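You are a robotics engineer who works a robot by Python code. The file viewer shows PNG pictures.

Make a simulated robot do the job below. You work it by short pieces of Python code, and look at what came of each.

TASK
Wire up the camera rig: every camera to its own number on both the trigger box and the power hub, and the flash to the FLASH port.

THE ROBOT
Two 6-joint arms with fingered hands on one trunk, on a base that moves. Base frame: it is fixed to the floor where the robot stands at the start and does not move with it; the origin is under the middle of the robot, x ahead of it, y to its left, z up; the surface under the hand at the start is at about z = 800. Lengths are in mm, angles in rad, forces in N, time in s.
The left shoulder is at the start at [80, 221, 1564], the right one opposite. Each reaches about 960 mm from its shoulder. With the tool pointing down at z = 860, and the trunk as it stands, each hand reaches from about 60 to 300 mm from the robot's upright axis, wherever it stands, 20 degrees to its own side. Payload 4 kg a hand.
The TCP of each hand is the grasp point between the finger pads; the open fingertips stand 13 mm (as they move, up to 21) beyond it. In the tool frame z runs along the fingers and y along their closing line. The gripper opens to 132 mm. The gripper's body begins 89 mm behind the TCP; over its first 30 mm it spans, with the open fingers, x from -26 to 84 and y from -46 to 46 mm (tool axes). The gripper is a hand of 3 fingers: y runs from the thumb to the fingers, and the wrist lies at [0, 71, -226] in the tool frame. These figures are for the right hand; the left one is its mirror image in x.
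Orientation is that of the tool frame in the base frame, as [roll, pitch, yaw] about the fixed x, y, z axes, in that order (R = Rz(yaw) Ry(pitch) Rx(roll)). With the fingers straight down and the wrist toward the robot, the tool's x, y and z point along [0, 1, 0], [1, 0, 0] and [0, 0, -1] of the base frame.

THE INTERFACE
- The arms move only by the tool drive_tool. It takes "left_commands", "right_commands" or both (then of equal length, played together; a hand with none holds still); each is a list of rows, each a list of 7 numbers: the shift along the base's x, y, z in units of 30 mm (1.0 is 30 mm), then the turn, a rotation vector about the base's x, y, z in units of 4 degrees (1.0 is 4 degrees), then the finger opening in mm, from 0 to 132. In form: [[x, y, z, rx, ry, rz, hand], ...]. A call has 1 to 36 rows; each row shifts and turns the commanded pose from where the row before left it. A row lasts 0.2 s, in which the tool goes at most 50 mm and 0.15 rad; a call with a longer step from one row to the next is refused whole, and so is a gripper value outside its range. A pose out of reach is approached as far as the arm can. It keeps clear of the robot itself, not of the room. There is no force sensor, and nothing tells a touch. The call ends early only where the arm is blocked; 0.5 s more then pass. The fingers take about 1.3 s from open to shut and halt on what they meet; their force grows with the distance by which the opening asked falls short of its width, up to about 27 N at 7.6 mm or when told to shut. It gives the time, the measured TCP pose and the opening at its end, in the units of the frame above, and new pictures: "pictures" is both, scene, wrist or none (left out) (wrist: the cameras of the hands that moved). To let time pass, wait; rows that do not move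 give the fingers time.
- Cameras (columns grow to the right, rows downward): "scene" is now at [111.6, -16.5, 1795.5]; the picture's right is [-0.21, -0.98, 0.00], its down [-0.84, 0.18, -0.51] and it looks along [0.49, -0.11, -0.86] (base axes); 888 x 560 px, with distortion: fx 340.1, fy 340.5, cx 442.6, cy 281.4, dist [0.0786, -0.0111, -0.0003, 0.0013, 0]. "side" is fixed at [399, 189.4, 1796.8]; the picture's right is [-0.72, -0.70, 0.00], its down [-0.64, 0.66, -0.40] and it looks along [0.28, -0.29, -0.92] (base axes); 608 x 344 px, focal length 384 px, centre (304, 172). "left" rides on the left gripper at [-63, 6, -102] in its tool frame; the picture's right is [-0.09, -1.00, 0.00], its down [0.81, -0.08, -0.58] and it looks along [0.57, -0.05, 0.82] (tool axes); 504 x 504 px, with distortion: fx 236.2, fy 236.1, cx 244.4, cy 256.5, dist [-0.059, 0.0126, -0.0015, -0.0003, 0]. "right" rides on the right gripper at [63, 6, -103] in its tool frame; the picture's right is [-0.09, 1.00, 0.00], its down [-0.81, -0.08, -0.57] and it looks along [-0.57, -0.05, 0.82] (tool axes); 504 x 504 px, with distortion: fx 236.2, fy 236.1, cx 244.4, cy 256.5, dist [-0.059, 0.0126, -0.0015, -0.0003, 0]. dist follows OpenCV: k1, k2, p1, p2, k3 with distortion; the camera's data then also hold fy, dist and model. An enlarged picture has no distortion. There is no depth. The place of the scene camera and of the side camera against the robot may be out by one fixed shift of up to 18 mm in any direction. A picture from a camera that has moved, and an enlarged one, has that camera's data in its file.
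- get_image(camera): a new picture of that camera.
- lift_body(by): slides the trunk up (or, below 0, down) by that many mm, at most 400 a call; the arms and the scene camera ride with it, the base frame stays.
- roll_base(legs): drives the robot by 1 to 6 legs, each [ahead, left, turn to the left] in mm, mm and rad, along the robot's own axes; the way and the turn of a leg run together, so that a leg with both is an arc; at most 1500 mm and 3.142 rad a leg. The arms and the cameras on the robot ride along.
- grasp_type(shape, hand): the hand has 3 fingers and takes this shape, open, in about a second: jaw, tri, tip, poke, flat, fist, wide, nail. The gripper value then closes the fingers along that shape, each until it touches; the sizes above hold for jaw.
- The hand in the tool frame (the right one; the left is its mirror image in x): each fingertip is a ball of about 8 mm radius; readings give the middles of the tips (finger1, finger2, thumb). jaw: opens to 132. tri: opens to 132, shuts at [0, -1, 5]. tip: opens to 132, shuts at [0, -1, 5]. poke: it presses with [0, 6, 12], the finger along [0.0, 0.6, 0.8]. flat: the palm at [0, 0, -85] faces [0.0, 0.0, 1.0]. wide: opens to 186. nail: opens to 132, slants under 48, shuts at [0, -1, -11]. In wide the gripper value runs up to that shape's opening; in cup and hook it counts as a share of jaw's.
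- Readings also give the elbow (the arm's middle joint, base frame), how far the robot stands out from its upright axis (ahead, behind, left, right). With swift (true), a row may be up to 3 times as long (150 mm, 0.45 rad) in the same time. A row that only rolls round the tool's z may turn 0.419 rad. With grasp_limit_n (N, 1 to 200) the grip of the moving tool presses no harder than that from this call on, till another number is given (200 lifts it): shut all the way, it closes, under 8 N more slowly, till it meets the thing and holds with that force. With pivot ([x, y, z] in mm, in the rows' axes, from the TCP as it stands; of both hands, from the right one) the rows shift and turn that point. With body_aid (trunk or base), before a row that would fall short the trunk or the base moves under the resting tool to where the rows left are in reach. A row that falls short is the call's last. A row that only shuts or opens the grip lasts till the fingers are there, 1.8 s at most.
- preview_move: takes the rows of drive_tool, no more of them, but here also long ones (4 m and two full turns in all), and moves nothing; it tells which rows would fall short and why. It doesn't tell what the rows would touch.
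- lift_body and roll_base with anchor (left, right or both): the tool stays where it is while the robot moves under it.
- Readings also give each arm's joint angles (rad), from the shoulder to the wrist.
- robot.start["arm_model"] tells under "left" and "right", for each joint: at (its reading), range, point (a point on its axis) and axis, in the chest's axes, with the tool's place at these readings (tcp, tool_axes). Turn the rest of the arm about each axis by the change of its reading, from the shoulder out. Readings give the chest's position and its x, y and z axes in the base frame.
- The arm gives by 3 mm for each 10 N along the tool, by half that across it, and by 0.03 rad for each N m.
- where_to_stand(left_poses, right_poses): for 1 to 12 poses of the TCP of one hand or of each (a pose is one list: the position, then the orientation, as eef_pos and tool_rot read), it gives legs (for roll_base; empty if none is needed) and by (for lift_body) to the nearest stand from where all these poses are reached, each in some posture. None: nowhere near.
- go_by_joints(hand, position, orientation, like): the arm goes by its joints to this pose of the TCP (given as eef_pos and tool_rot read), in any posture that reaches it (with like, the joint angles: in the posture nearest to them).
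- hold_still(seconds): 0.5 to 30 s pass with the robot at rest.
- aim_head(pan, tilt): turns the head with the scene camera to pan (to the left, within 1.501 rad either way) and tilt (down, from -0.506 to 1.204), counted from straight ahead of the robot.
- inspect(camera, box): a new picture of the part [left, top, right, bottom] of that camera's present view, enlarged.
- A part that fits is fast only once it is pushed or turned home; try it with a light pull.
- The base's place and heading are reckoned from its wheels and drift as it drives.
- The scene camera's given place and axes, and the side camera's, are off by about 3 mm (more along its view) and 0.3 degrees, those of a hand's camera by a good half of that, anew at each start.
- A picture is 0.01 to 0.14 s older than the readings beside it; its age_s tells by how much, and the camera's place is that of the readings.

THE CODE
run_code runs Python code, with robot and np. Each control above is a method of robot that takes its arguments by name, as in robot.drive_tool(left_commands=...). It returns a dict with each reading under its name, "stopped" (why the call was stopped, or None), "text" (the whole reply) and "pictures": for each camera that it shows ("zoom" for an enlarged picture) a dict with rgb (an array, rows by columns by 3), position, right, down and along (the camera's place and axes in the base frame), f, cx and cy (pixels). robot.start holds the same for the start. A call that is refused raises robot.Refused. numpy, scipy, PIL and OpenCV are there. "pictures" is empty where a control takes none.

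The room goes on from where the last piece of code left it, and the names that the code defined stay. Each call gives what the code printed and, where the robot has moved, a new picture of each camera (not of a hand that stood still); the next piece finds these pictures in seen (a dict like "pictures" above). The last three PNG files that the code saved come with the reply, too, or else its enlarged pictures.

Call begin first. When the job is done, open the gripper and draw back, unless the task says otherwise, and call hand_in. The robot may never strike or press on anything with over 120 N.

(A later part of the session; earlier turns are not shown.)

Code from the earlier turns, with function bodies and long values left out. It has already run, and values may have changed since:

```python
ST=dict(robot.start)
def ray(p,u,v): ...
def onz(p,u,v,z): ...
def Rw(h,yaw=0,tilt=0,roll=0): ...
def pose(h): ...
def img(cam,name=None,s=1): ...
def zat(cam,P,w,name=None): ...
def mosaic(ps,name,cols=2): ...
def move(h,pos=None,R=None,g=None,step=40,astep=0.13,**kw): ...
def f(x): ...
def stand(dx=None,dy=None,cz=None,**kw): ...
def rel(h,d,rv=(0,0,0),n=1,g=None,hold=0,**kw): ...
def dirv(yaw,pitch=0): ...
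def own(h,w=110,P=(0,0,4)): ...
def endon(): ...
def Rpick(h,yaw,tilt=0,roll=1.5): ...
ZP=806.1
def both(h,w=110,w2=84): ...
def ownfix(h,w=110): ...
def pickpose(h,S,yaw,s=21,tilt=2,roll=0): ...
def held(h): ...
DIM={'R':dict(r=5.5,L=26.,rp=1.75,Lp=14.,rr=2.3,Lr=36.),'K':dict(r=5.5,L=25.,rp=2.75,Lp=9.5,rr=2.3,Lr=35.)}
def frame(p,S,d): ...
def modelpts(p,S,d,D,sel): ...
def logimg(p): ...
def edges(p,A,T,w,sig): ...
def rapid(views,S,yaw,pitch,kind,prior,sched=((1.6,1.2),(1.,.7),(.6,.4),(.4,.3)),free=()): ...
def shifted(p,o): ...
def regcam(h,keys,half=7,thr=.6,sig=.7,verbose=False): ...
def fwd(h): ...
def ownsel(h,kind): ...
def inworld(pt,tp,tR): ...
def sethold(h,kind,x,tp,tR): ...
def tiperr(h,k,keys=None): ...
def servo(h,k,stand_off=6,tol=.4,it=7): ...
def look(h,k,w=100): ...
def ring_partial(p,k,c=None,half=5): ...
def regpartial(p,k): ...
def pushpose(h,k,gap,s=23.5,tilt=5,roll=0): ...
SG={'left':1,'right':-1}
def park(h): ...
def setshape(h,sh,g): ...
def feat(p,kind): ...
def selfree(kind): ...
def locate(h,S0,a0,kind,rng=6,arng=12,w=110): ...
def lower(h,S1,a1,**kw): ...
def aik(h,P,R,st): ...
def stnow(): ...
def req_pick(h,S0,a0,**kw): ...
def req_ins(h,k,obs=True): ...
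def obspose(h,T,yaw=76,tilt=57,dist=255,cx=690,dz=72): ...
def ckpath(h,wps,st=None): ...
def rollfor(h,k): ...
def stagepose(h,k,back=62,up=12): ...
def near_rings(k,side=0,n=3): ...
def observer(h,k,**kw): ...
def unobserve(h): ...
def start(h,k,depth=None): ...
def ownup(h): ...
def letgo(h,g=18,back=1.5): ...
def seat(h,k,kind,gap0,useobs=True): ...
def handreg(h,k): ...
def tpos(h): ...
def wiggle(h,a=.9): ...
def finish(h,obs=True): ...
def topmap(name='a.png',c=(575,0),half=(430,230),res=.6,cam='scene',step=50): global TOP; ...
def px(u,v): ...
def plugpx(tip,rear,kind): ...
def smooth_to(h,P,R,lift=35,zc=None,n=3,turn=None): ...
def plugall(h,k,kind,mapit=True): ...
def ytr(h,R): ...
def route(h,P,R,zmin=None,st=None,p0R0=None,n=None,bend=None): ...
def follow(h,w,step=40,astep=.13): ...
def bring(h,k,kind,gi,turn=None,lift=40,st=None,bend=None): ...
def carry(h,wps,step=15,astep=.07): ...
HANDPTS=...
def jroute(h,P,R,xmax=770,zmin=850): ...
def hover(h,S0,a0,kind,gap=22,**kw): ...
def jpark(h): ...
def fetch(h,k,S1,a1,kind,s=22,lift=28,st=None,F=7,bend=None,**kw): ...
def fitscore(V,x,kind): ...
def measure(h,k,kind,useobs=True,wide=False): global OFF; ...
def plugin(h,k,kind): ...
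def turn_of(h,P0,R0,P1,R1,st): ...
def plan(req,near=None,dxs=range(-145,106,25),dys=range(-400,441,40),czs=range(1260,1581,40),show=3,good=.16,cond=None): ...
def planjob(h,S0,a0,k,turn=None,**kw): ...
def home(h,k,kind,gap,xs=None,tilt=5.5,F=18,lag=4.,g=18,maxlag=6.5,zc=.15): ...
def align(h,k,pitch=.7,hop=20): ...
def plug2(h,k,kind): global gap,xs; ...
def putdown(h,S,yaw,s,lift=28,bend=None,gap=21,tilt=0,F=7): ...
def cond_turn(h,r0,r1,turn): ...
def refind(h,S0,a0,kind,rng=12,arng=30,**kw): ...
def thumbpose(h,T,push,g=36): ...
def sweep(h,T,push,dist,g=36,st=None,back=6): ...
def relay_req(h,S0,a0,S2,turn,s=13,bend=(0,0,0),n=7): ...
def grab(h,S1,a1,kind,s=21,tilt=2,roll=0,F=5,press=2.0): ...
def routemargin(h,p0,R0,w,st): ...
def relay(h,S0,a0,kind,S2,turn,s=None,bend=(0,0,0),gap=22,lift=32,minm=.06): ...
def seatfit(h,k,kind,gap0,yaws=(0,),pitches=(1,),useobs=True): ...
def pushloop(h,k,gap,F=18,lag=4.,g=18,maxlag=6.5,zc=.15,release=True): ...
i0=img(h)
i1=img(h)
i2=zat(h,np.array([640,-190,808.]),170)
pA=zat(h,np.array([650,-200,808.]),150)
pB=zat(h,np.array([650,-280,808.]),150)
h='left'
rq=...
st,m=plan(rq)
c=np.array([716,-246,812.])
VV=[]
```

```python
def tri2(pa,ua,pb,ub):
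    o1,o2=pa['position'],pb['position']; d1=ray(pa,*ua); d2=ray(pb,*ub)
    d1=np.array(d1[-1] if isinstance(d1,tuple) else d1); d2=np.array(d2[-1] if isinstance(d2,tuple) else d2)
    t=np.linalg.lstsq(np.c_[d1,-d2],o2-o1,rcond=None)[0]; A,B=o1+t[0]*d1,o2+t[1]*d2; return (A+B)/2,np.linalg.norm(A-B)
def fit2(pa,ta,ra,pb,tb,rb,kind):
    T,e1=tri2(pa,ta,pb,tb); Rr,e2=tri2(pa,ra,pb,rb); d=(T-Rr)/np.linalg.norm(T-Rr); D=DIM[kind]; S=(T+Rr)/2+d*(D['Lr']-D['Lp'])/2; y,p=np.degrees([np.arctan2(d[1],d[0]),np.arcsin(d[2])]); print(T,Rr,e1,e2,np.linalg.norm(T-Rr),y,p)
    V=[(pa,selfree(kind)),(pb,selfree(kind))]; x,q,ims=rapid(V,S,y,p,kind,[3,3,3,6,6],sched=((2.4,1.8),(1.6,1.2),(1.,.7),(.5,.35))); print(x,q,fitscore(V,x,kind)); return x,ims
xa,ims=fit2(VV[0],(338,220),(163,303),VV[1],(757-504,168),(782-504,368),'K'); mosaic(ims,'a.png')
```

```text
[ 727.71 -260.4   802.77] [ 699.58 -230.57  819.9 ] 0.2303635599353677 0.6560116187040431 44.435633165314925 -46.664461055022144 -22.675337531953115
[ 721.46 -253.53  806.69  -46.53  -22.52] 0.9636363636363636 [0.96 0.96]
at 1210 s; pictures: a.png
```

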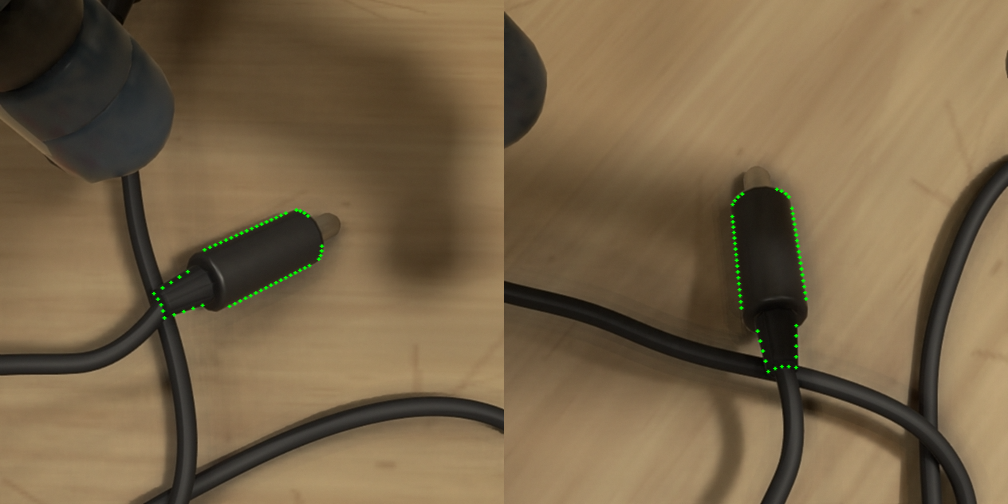

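```python
print(HANDPTS.round().tolist())
def maxx(h,P,R):
    pts=HANDPTS[HANDPTS[:,0]*SG[h]<50]; W=P+pts@R.T; W=W[W[:,2]<990]; return W[:,0].max().round()
c=xa[:3]-13.5*dirv(xa[3],xa[4]); print(c)
for t in(-10,-15,-20): print(t,maxx(h,c,Rw(h,xa[3],t)))
```

```text
[[0.0, 0.0, 15.0], [22.0, 60.0, -40.0], [-22.0, 60.0, -40.0], [0.0, -68.0, -45.0], [-84.0, 0.0, -110.0], [84.0, 0.0, -110.0], [0.0, 71.0, -226.0], [0.0, 45.0, 0.0], [0.0, -40.0, 0.0]]
[ 712.88 -244.48  811.86]
-10 768.0
-15 770.0
-20 773.0
at 1210 s; pictures: none, as the robot has not moved
```

```python
R=Rw(h,xa[3],-14); c=xa[:3]-14*dirv(xa[3],xa[4]); c[2]=811.8; P=c-R@[0,-.5,4.4]
move(h,P+[-4,4,24],R,g=19,step=15); rel(h,[0,0,0],hold=2)
x2,q,ims=rapid([(zat(h,c,110),selfree('K'))],xa[:3],xa[3],xa[4],'K',[2,2,.05,4,.05]); print(x2,q); c=x2[:3]-14*dirv(x2[3],x2[4]); c[2]=811.8; P=c-R@[0,-.5,4.4]
for i in range(3):
    e=P-tpos(h)
    if i>0 and np.linalg.norm(e)<.8: break
    rel(h,e,n=4 if i==0 else 1,hold=3)
print(P-tpos(h)); i1=ownup(h)
rel(h,[0,0,0],g=0,grasp_limit_n=7,hold=1); i2=ownup(h); print(ST[h+'_finger_gap'])
rel(h,[2,-4,10],n=2,hold=2); print(ST[h+'_finger_gap']); mosaic([i1,i2,ownup(h)],'a.png',3)
```

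```text
[ 721.85 -252.74  806.69  -46.44  -22.52] 0.9272727272727272
[-0.11  1.83 -1.51]
10.3
9.7
at 1219 s; pictures: scene, left, side, a.png
```

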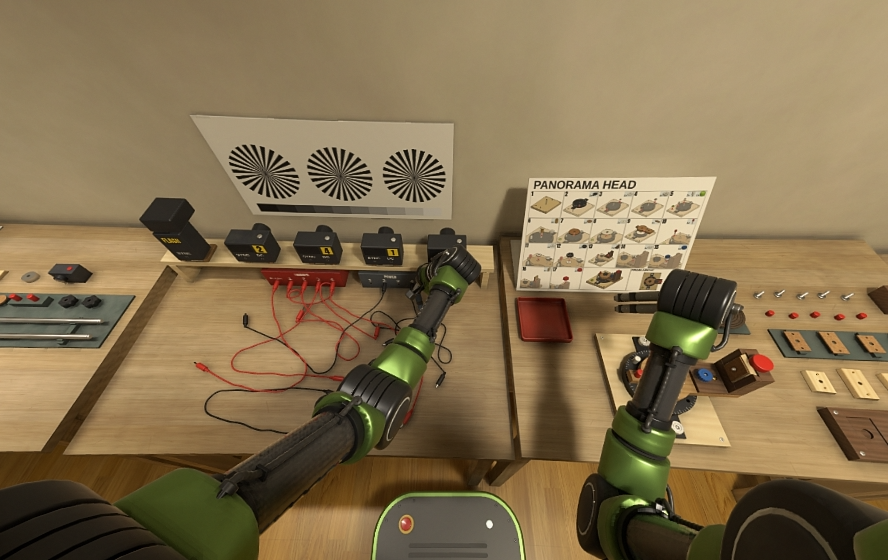

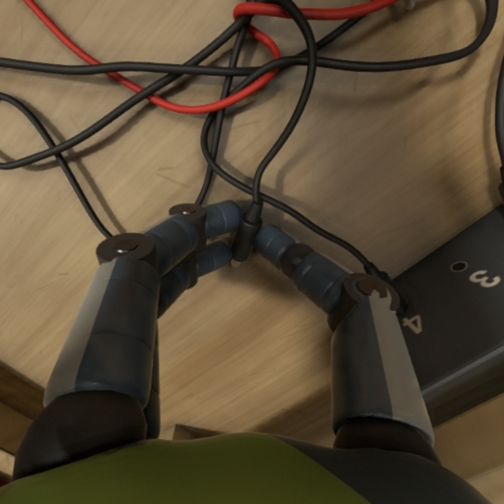

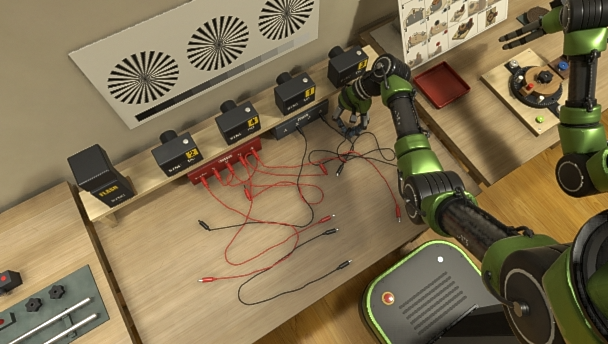

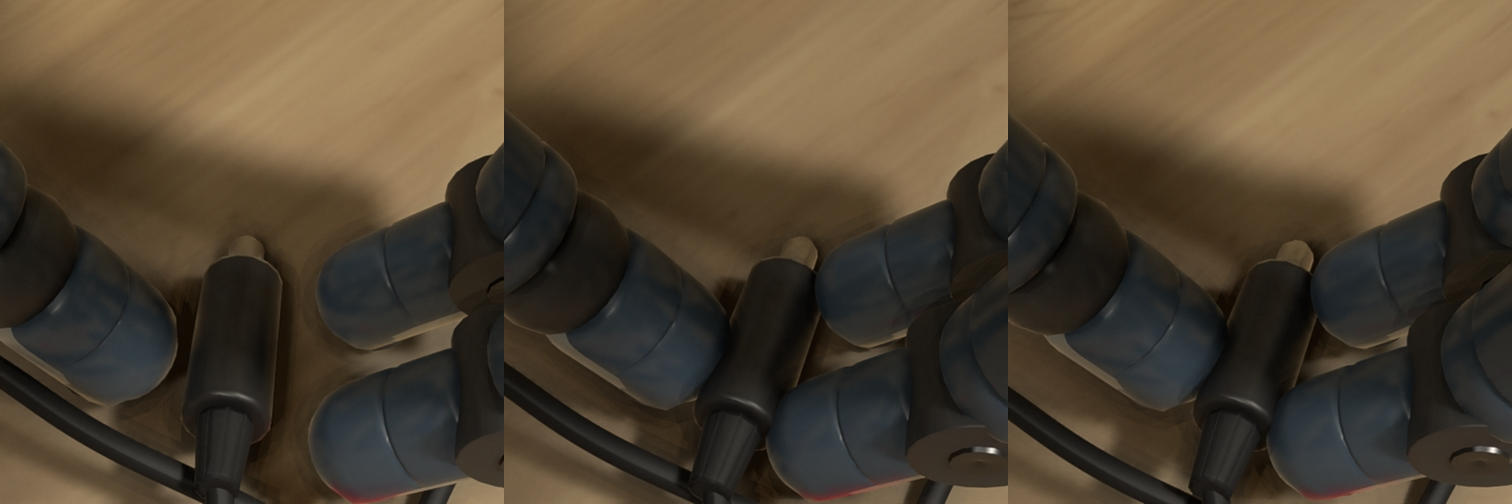

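```python
ims=[]
for P_,y_,t_ in (([712,-280,830],-50,0),([708,-330,828],-55,12),([700,-380,828],-58,16)):
    move(h,np.array(P_,float),Rw(h,y_,t_),step=12,astep=.08); ims.append(zat('side',np.array([660,-210,810.]),150)); print(ST[h+'_finger_gap'])
    if ST[h+'_finger_gap']<3: break
mosaic(ims+[ownup(h)],'a.png',2)
```

```text
9.7
9.7
9.7
at 1224 s; pictures: scene, left, side, a.png
```

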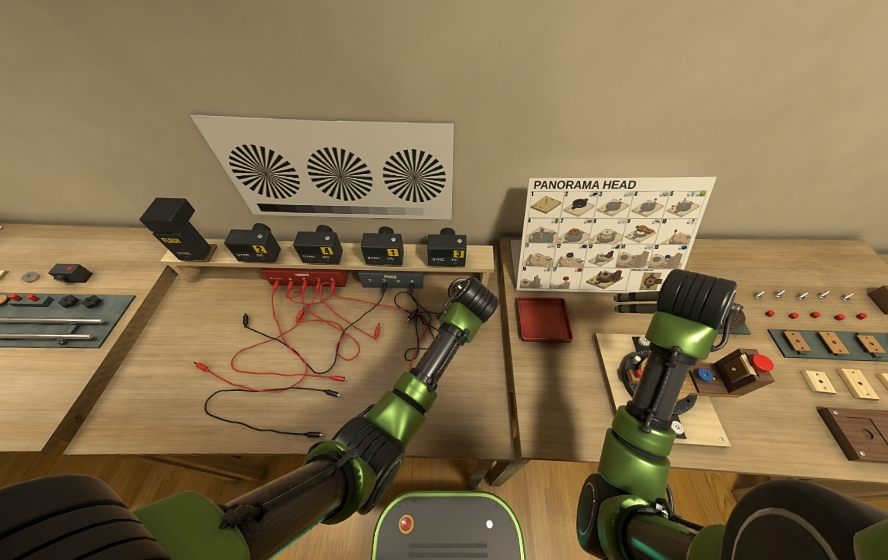

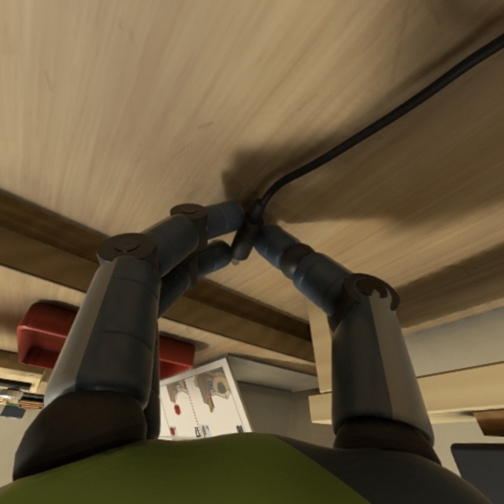

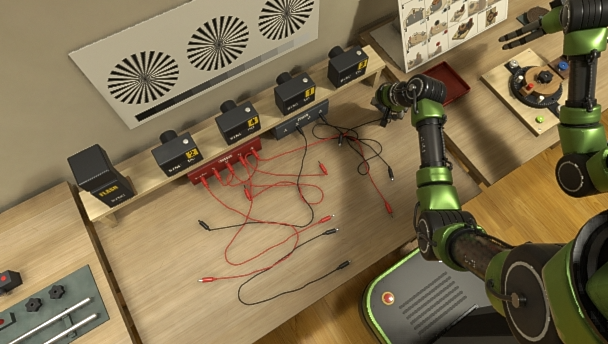

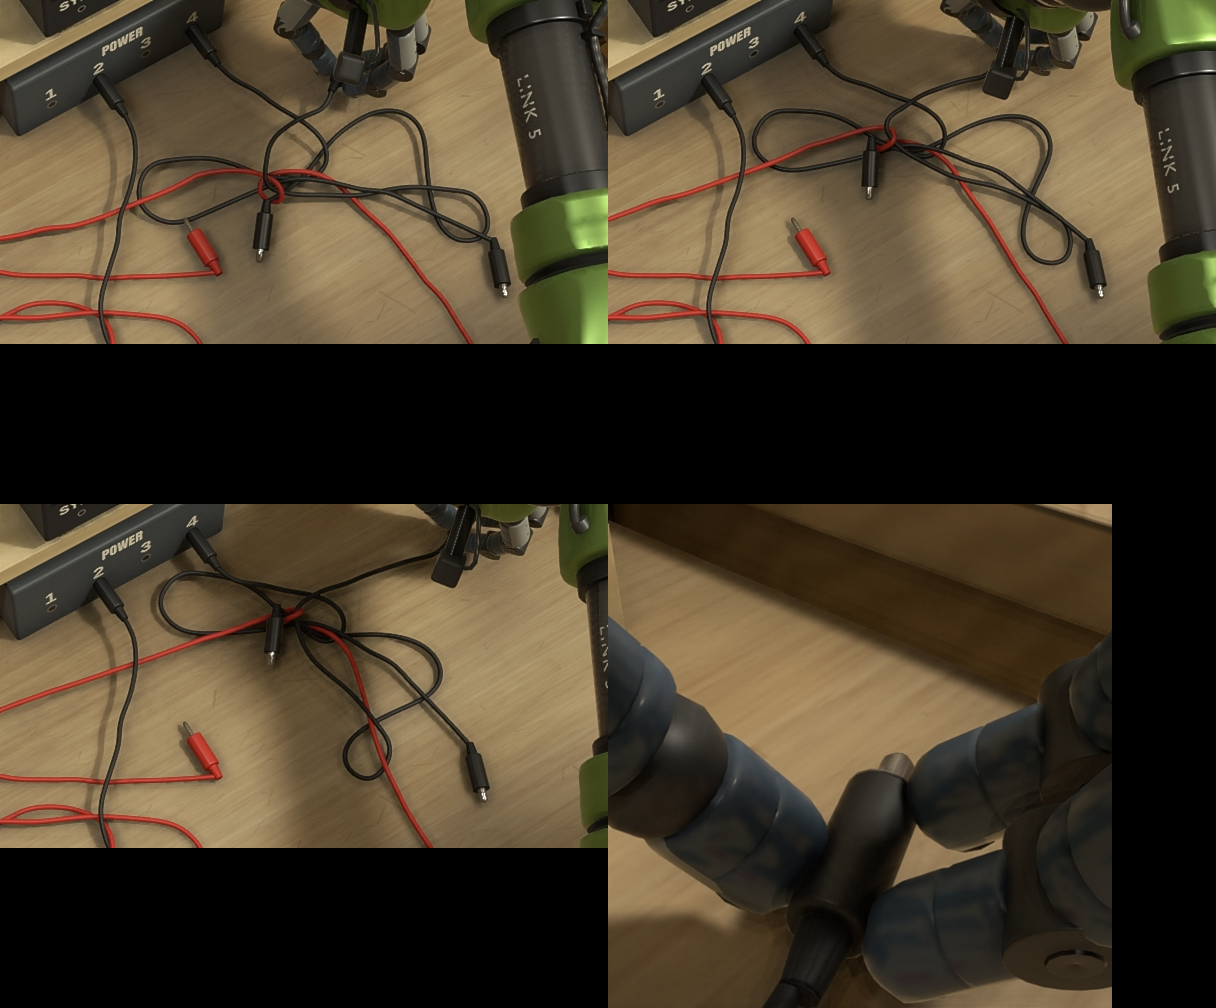

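```python
mosaic([zat('side',np.array([700,-235,815.]),60),zat('side',np.array([760,20,815.]),60),zat('scene',np.array([700,-235,815.]),80),zat('scene',np.array([760,20,815.]),80)],'a.png',2)
```

```text
at 1228 s; pictures: a.png
```

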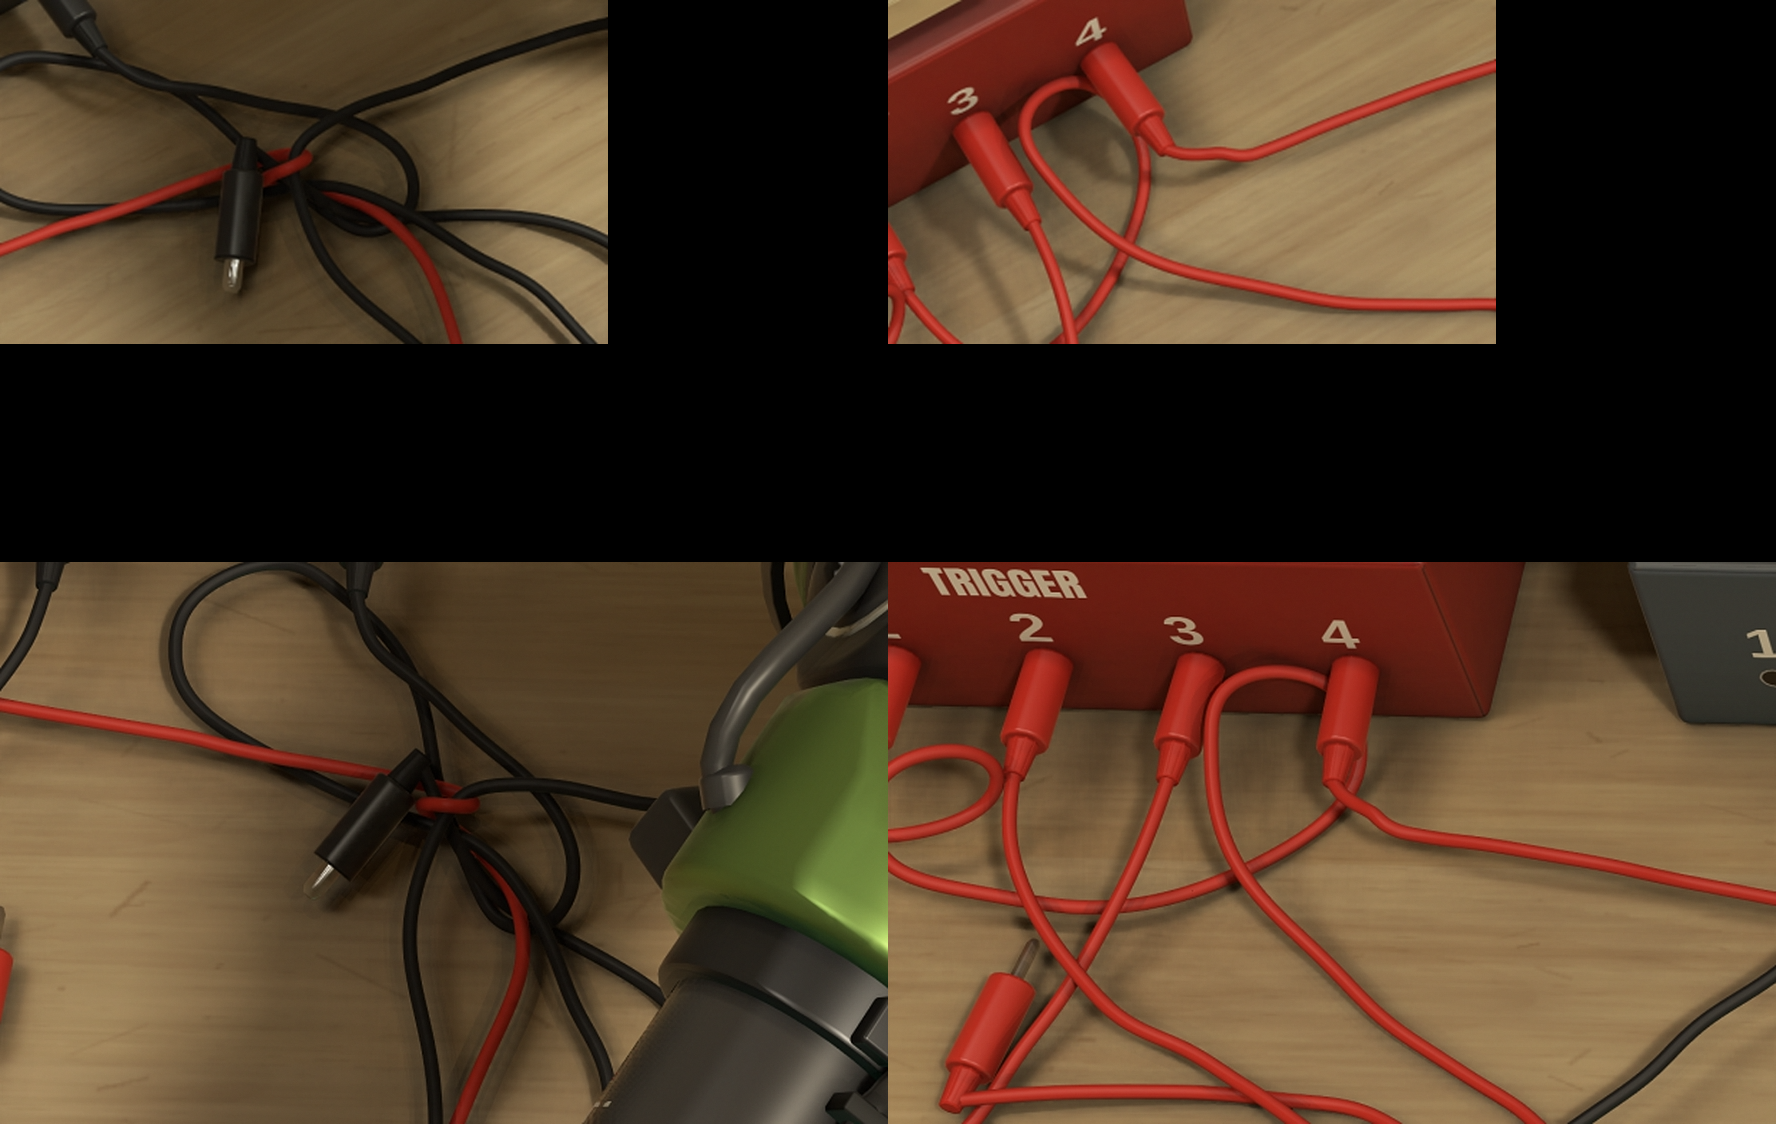

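```python
W=[(np.array([680,-420,836.]),Rw(h,-68,16)),(np.array([665,-455,838.]),Rw(h,-75,16)),(np.array([655,-485,838.]),Rw(h,-78,16))]; print([round(aik(h,a,b,stnow())[0],2) for a,b in W])
ims=[]
for a,b in W:
    if aik(h,a,b,stnow())[0]<.02: break
    move(h,a,b,step=10,astep=.08); ims.append(zat('side',np.array([680,-230,810.]),130)); print(ST[h+'_finger_gap'])
    if ST[h+'_finger_gap']<3: break
mosaic(ims+[zat('side',np.array([760,20,815.]),60)],'a.png',2)
```

```text
[np.float64(0.43), np.float64(0.38), np.float64(0.33)]
0.0
at 1231 s; pictures: scene, left, side, a.png
```

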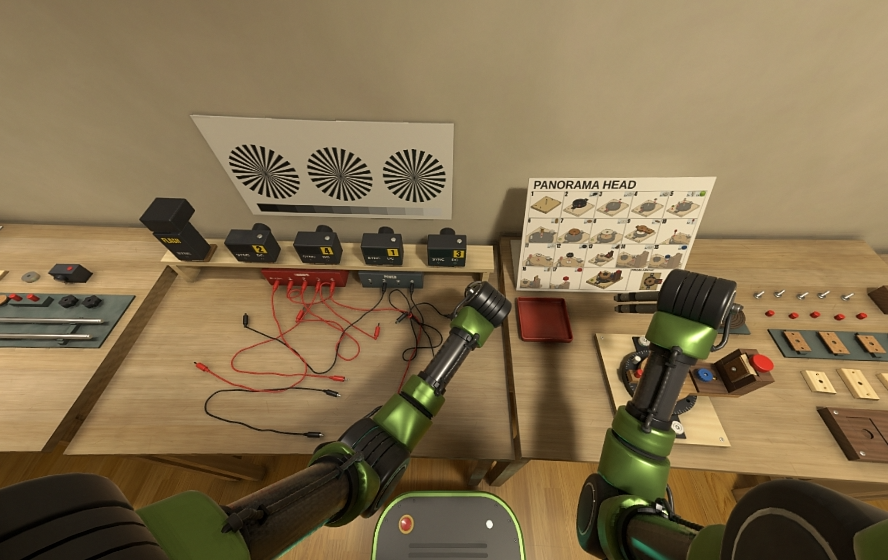

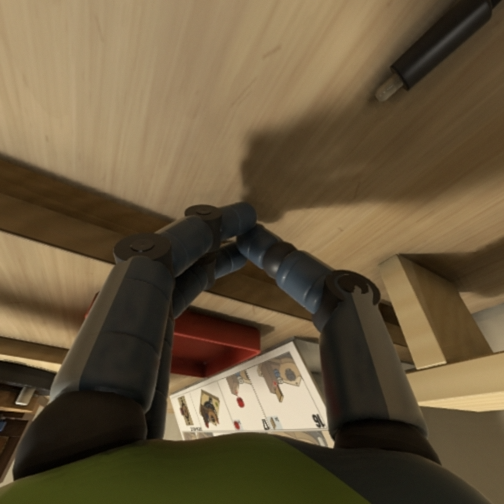

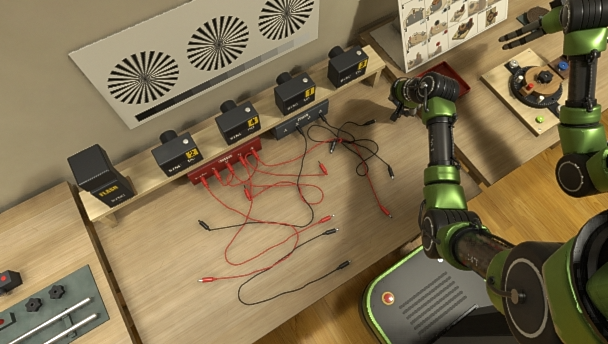

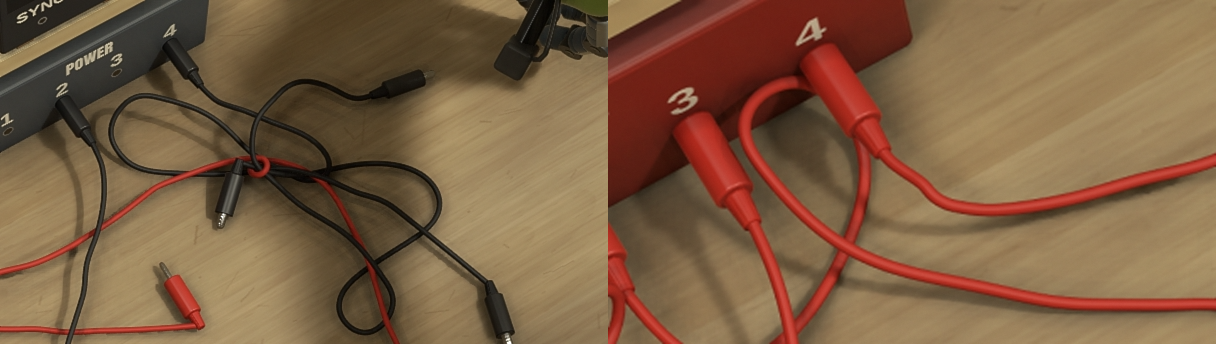

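```python
h='left'; rel(h,[-20,30,60],n=3,g=110); c=np.array([690,-210,812.]); VV=[]
for P_,R_ in ((np.array([690,-230,900.]),Rw(h,-10,10)),(np.array([690,-215,900.]),Rw(h,-75,10)),(np.array([650,-250,900.]),Rw(h,20,25))):
    m=aik(h,P_,R_,stnow())[0]; print(m)
    if m<.02: continue
    follow(h,jroute(h,P_,R_)); rel(h,[0,0,0],hold=2); VV.append(zat(h,c,110)); VV.append(zat(h,c,260))
mosaic(VV[0::2]+VV[1::2],'a.png',len(VV)//2)
```

```text
0.15288202914929228
0.3939580584009086
-0.10969382267629024
at 1244 s; pictures: scene, left, side, a.png
```

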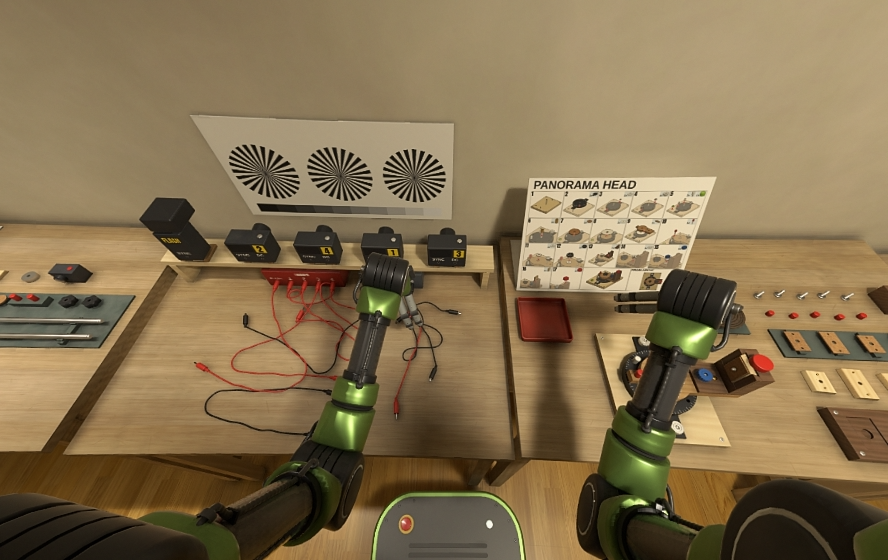

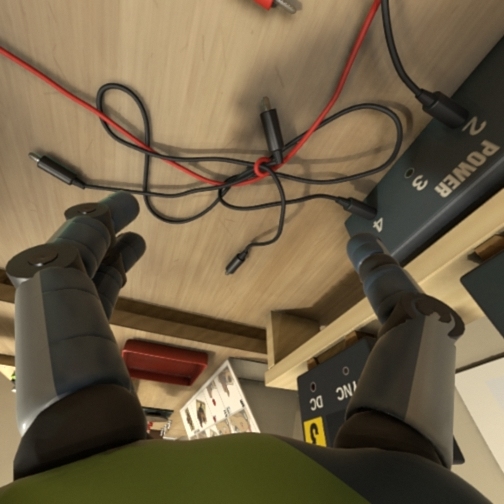

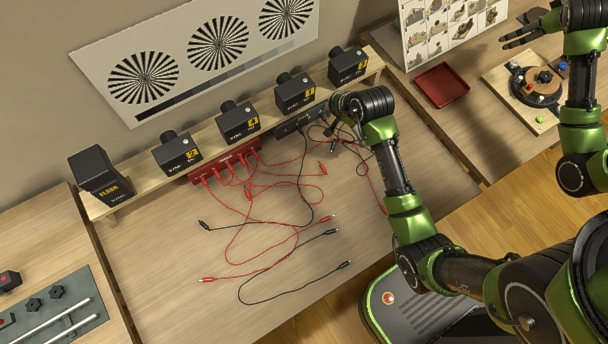

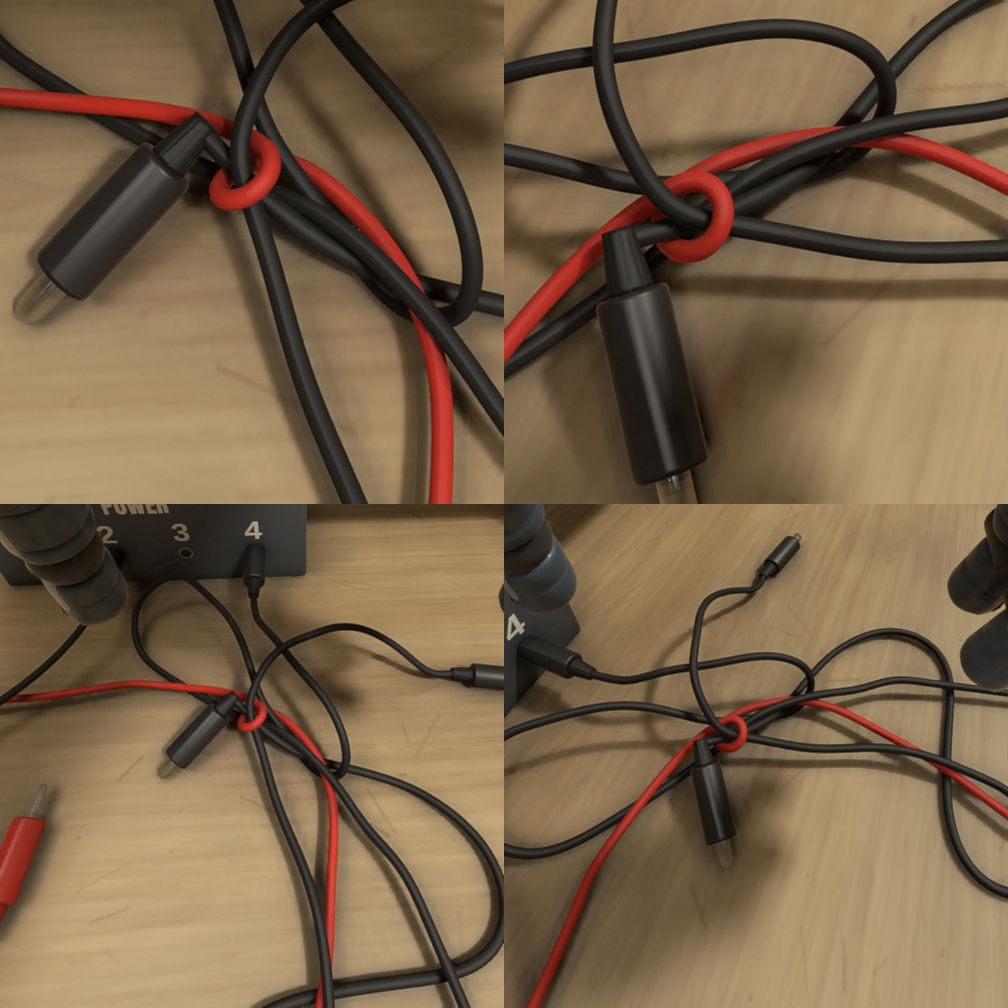

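```python
xb,ims=fit2(VV[0],(20,316),(203,120),VV[2],(677-504,520),(618-504,232),'K')
T=onz(VV[3],797-504,537-504,ZP); Rr=onz(VV[3],757-504,579-504,ZP); d=(T-Rr)/np.linalg.norm(T-Rr); Sa=(T+Rr)/2+d*13; aa=np.degrees(np.arctan2(d[1],d[0])); print(T,Rr,Sa,aa)
mosaic(ims,'a.png')
cb=xb[:3]-13.5*dirv(xb[3],xb[4]); ca=Sa-12.5*dirv(aa)
for yr in (aa,aa+180):
    rq=[('left',cb,Rw('left',xb[3]-180,-xb[4]-3)),('left',cb+[0,0,60],Rw('left',xb[3]-180,15)),('left',np.array([590,-140,830.]),Rw('left',-45,10)),('right',ca+[0,0,-6],Rw('right',yr,0)),('right',ca+[0,0,55],Rw('right',yr,0)),('right',np.array([690,-450,830.]),Rw('right',yr,0))]
    plan(rq,cond=cond_turn('right',rq[3],rq[5],0))
```

```text
[ 686.36 -169.25  803.45] [ 711.41 -200.79  819.28] 2.9518370541322096 0.11621990221709662 43.27948262004799 128.45374130549786 -21.454386850462413
[ 690.82 -175.47  805.49  129.54  -20.34] 0.9363636363636364 [0.97 0.99]
[ 715.98 -348.47  806.1 ] [ 726.55 -303.73  806.1 ] [ 718.28 -338.75  806.1 ] -103.28553290390772
plan [(-0.15, [105, -280, 1380]), (-0.15, [105, -400, 1300]), (-0.17, [80, -320, 1260])]
plan [(0.2, [80, -320, 1380]), (0.19, [80, -320, 1420]), (0.22, [80, -320, 1340])]
at 1244 s; pictures: a.png
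```

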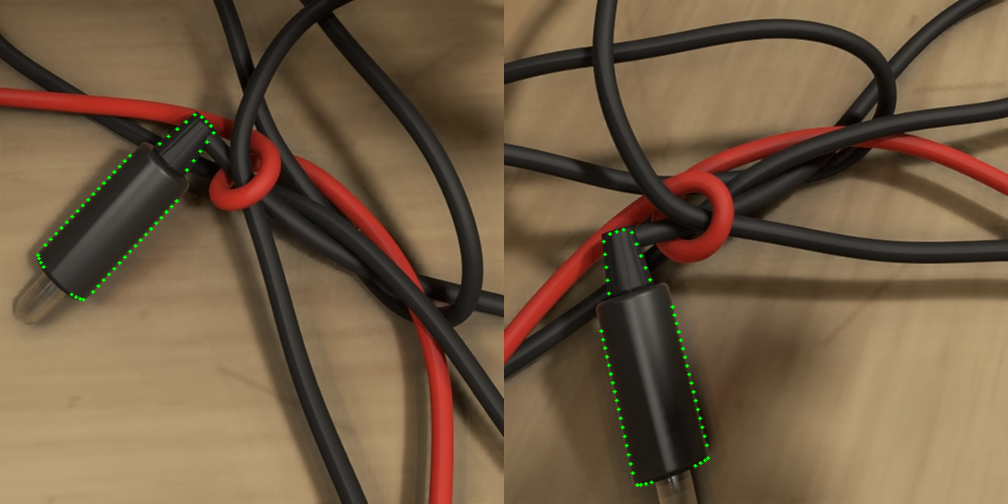

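```python
print([round(aik(a,b,c,stnow())[0],2) for a,b,c in rq])
h='left'; d=dirv(xb[3],xb[4]); R=Rw(h,xb[3]-180,12); c=xb[:3]+[0,0,.5]-12*d; c[2]=812.6; P=c-R@[0,-.5,4.4]; fw=dirv(xb[3])
setshape(h,'jaw',19); follow(h,jroute(h,P+[0,0,50]+16*fw,R)); move(h,P+[0,0,22]+16*fw,R,g=19,step=15); rel(h,[0,0,0],hold=2)
x2,q,ims=rapid([(zat(h,c,110),selfree('K'))],xb[:3]+[0,0,.5],xb[3],xb[4],'K',[2,2,.05,4,.05],sched=((2.4,1.8),(1.6,1.2),(1.,.7),(.5,.35))); print(x2,q)
c=x2[:3]-12*dirv(x2[3],x2[4]); c[2]=812.6; P=c-R@[0,-.5,4.4]
rel(h,P+16*fw-tpos(h),n=4,hold=2); i0=ownup(h)
for i in range(3):
    e=P-tpos(h)
    if i>0 and np.linalg.norm(e)<.8: break
    rel(h,e,n=4 if i==0 else 1,hold=3)
print(P-tpos(h)); mosaic(ims+[i0,ownup(h)],'a.png',3)
```

```text
[np.float64(0.36), np.float64(0.4), np.float64(0.13), np.float64(0.47), 0.5, np.float64(0.36)]
[ 690.9  -175.6   806.04  129.23  -20.39] 0.9818181818181818
[ 1.39 -1.   -0.68]
at 1255 s; pictures: scene, left, side, a.png
```

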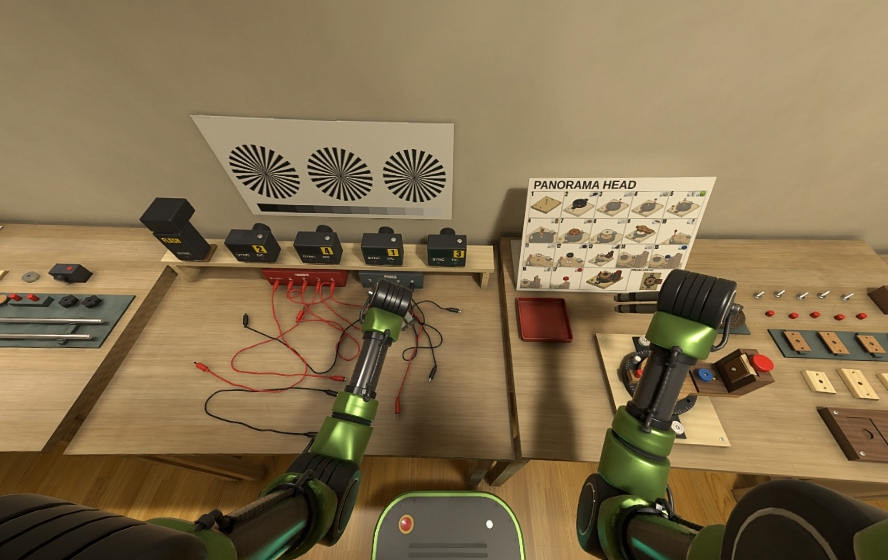

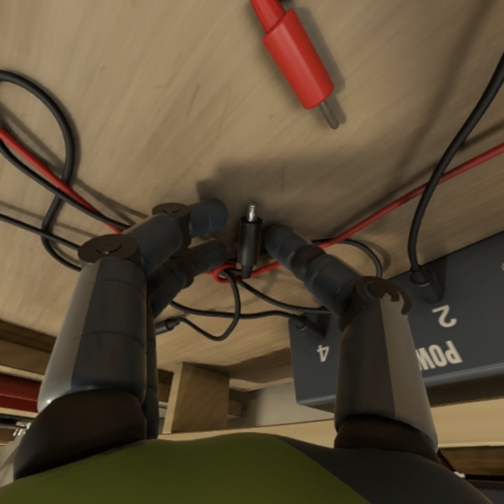

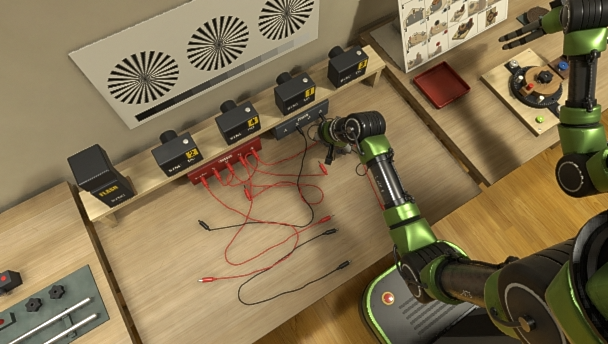

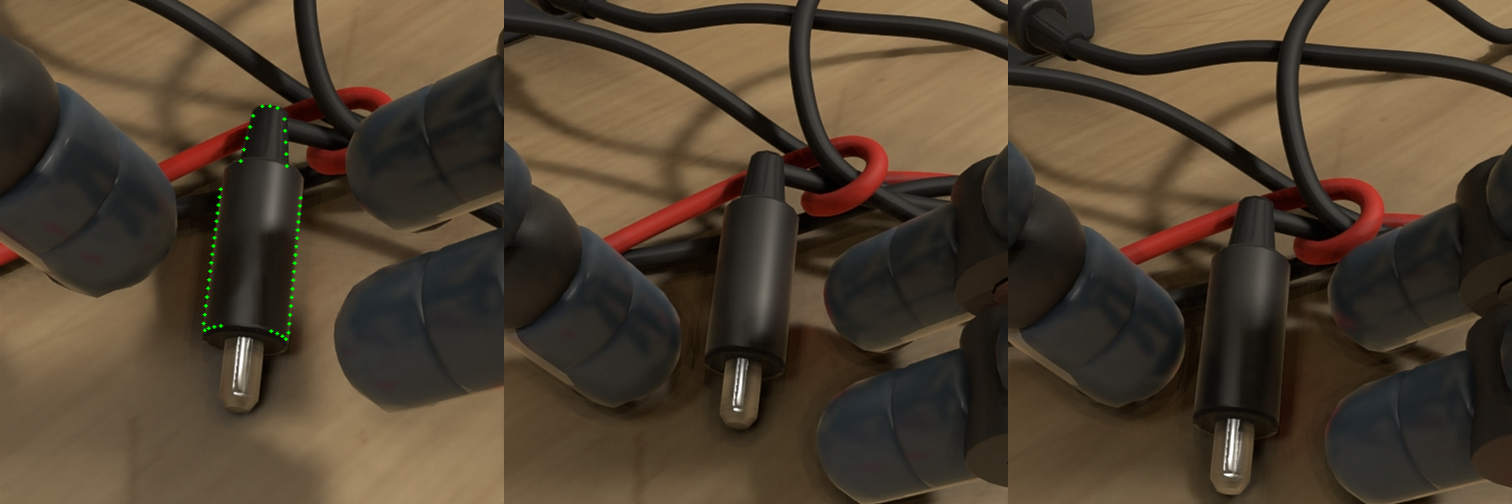

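```python
rel(h,[0,0,1.],hold=1); rel(h,[0,0,0],g=0,grasp_limit_n=7,hold=1); ims=[ownup(h)]; print(ST[h+'_finger_gap'])
z0=pose(h)[0][2]
for P_,y_,t_ in (([688,-180,z0+5],-46,10),([668,-174,z0+4],-38,5),([648,-170,z0+1],-32,0)):
    move(h,np.array(P_,float),Rw(h,y_,t_),step=8,astep=.08); ims.append(ownup(h)); print(ST[h+'_finger_gap'])
    if ST[h+'_finger_gap']<2: break
mosaic(ims+[img(h)],'a.png',3)
```

```text
4.9
3.0
0.0
at 1260 s; pictures: scene, left, side, a.png
```

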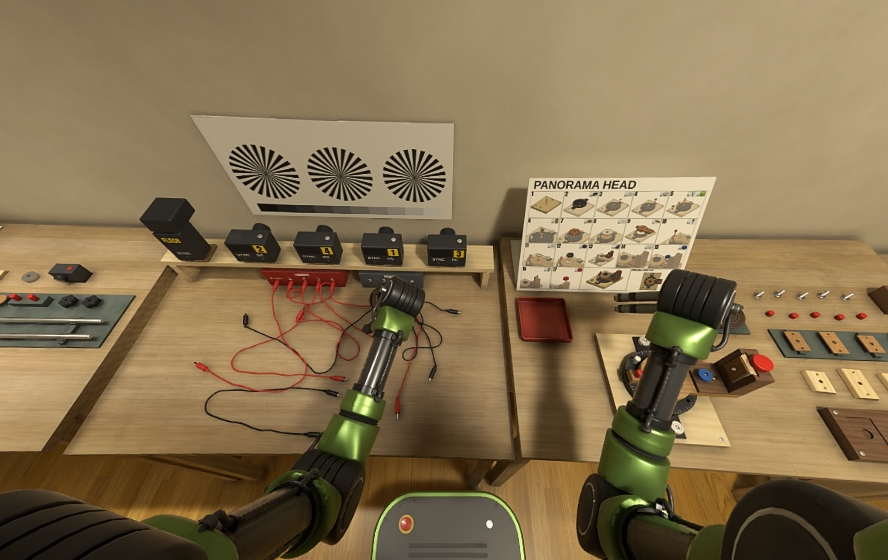

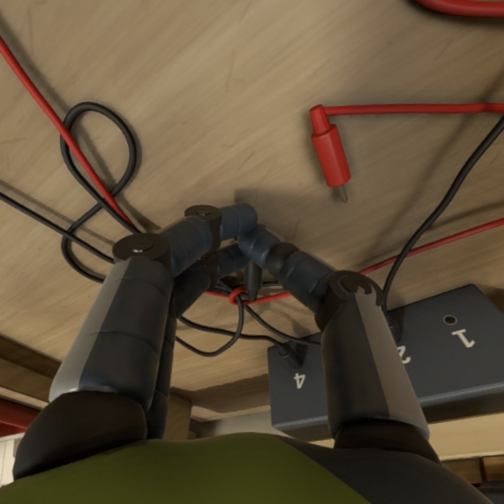

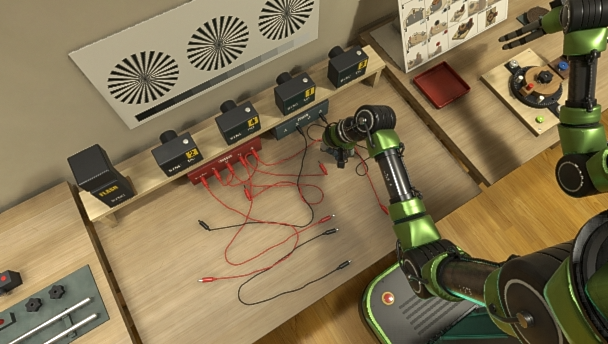

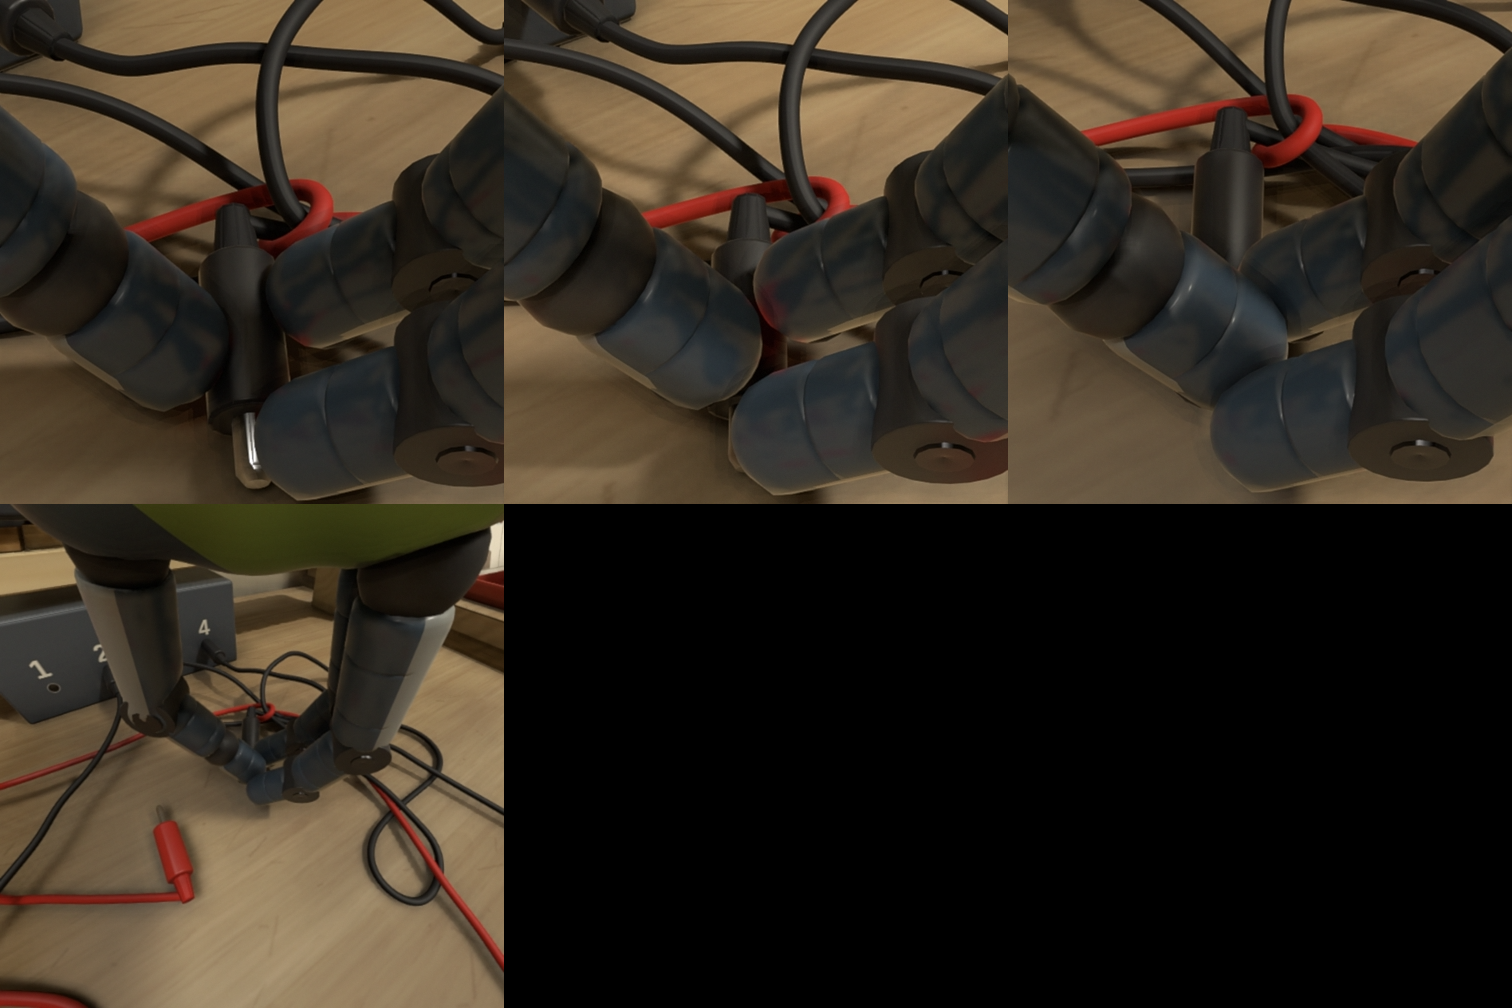

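```python
rel(h,[0,0,0],g=20,hold=1); rel(h,[-10,8,45],n=4); setshape(h,'nail',23); c=np.array([695,-182,811.]); VV=[]
for P_,R_ in ((np.array([680,-190,872.]),Rw(h,-10,10)),(np.array([683,-170,850.]),Rw(h,-62,17))):
    follow(h,jroute(h,P_,R_)); rel(h,[0,0,0],hold=2); VV.append(zat(h,c,120))
mosaic(VV,'a.png')
```

```text
at 1272 s; pictures: scene, left, side, a.png
```

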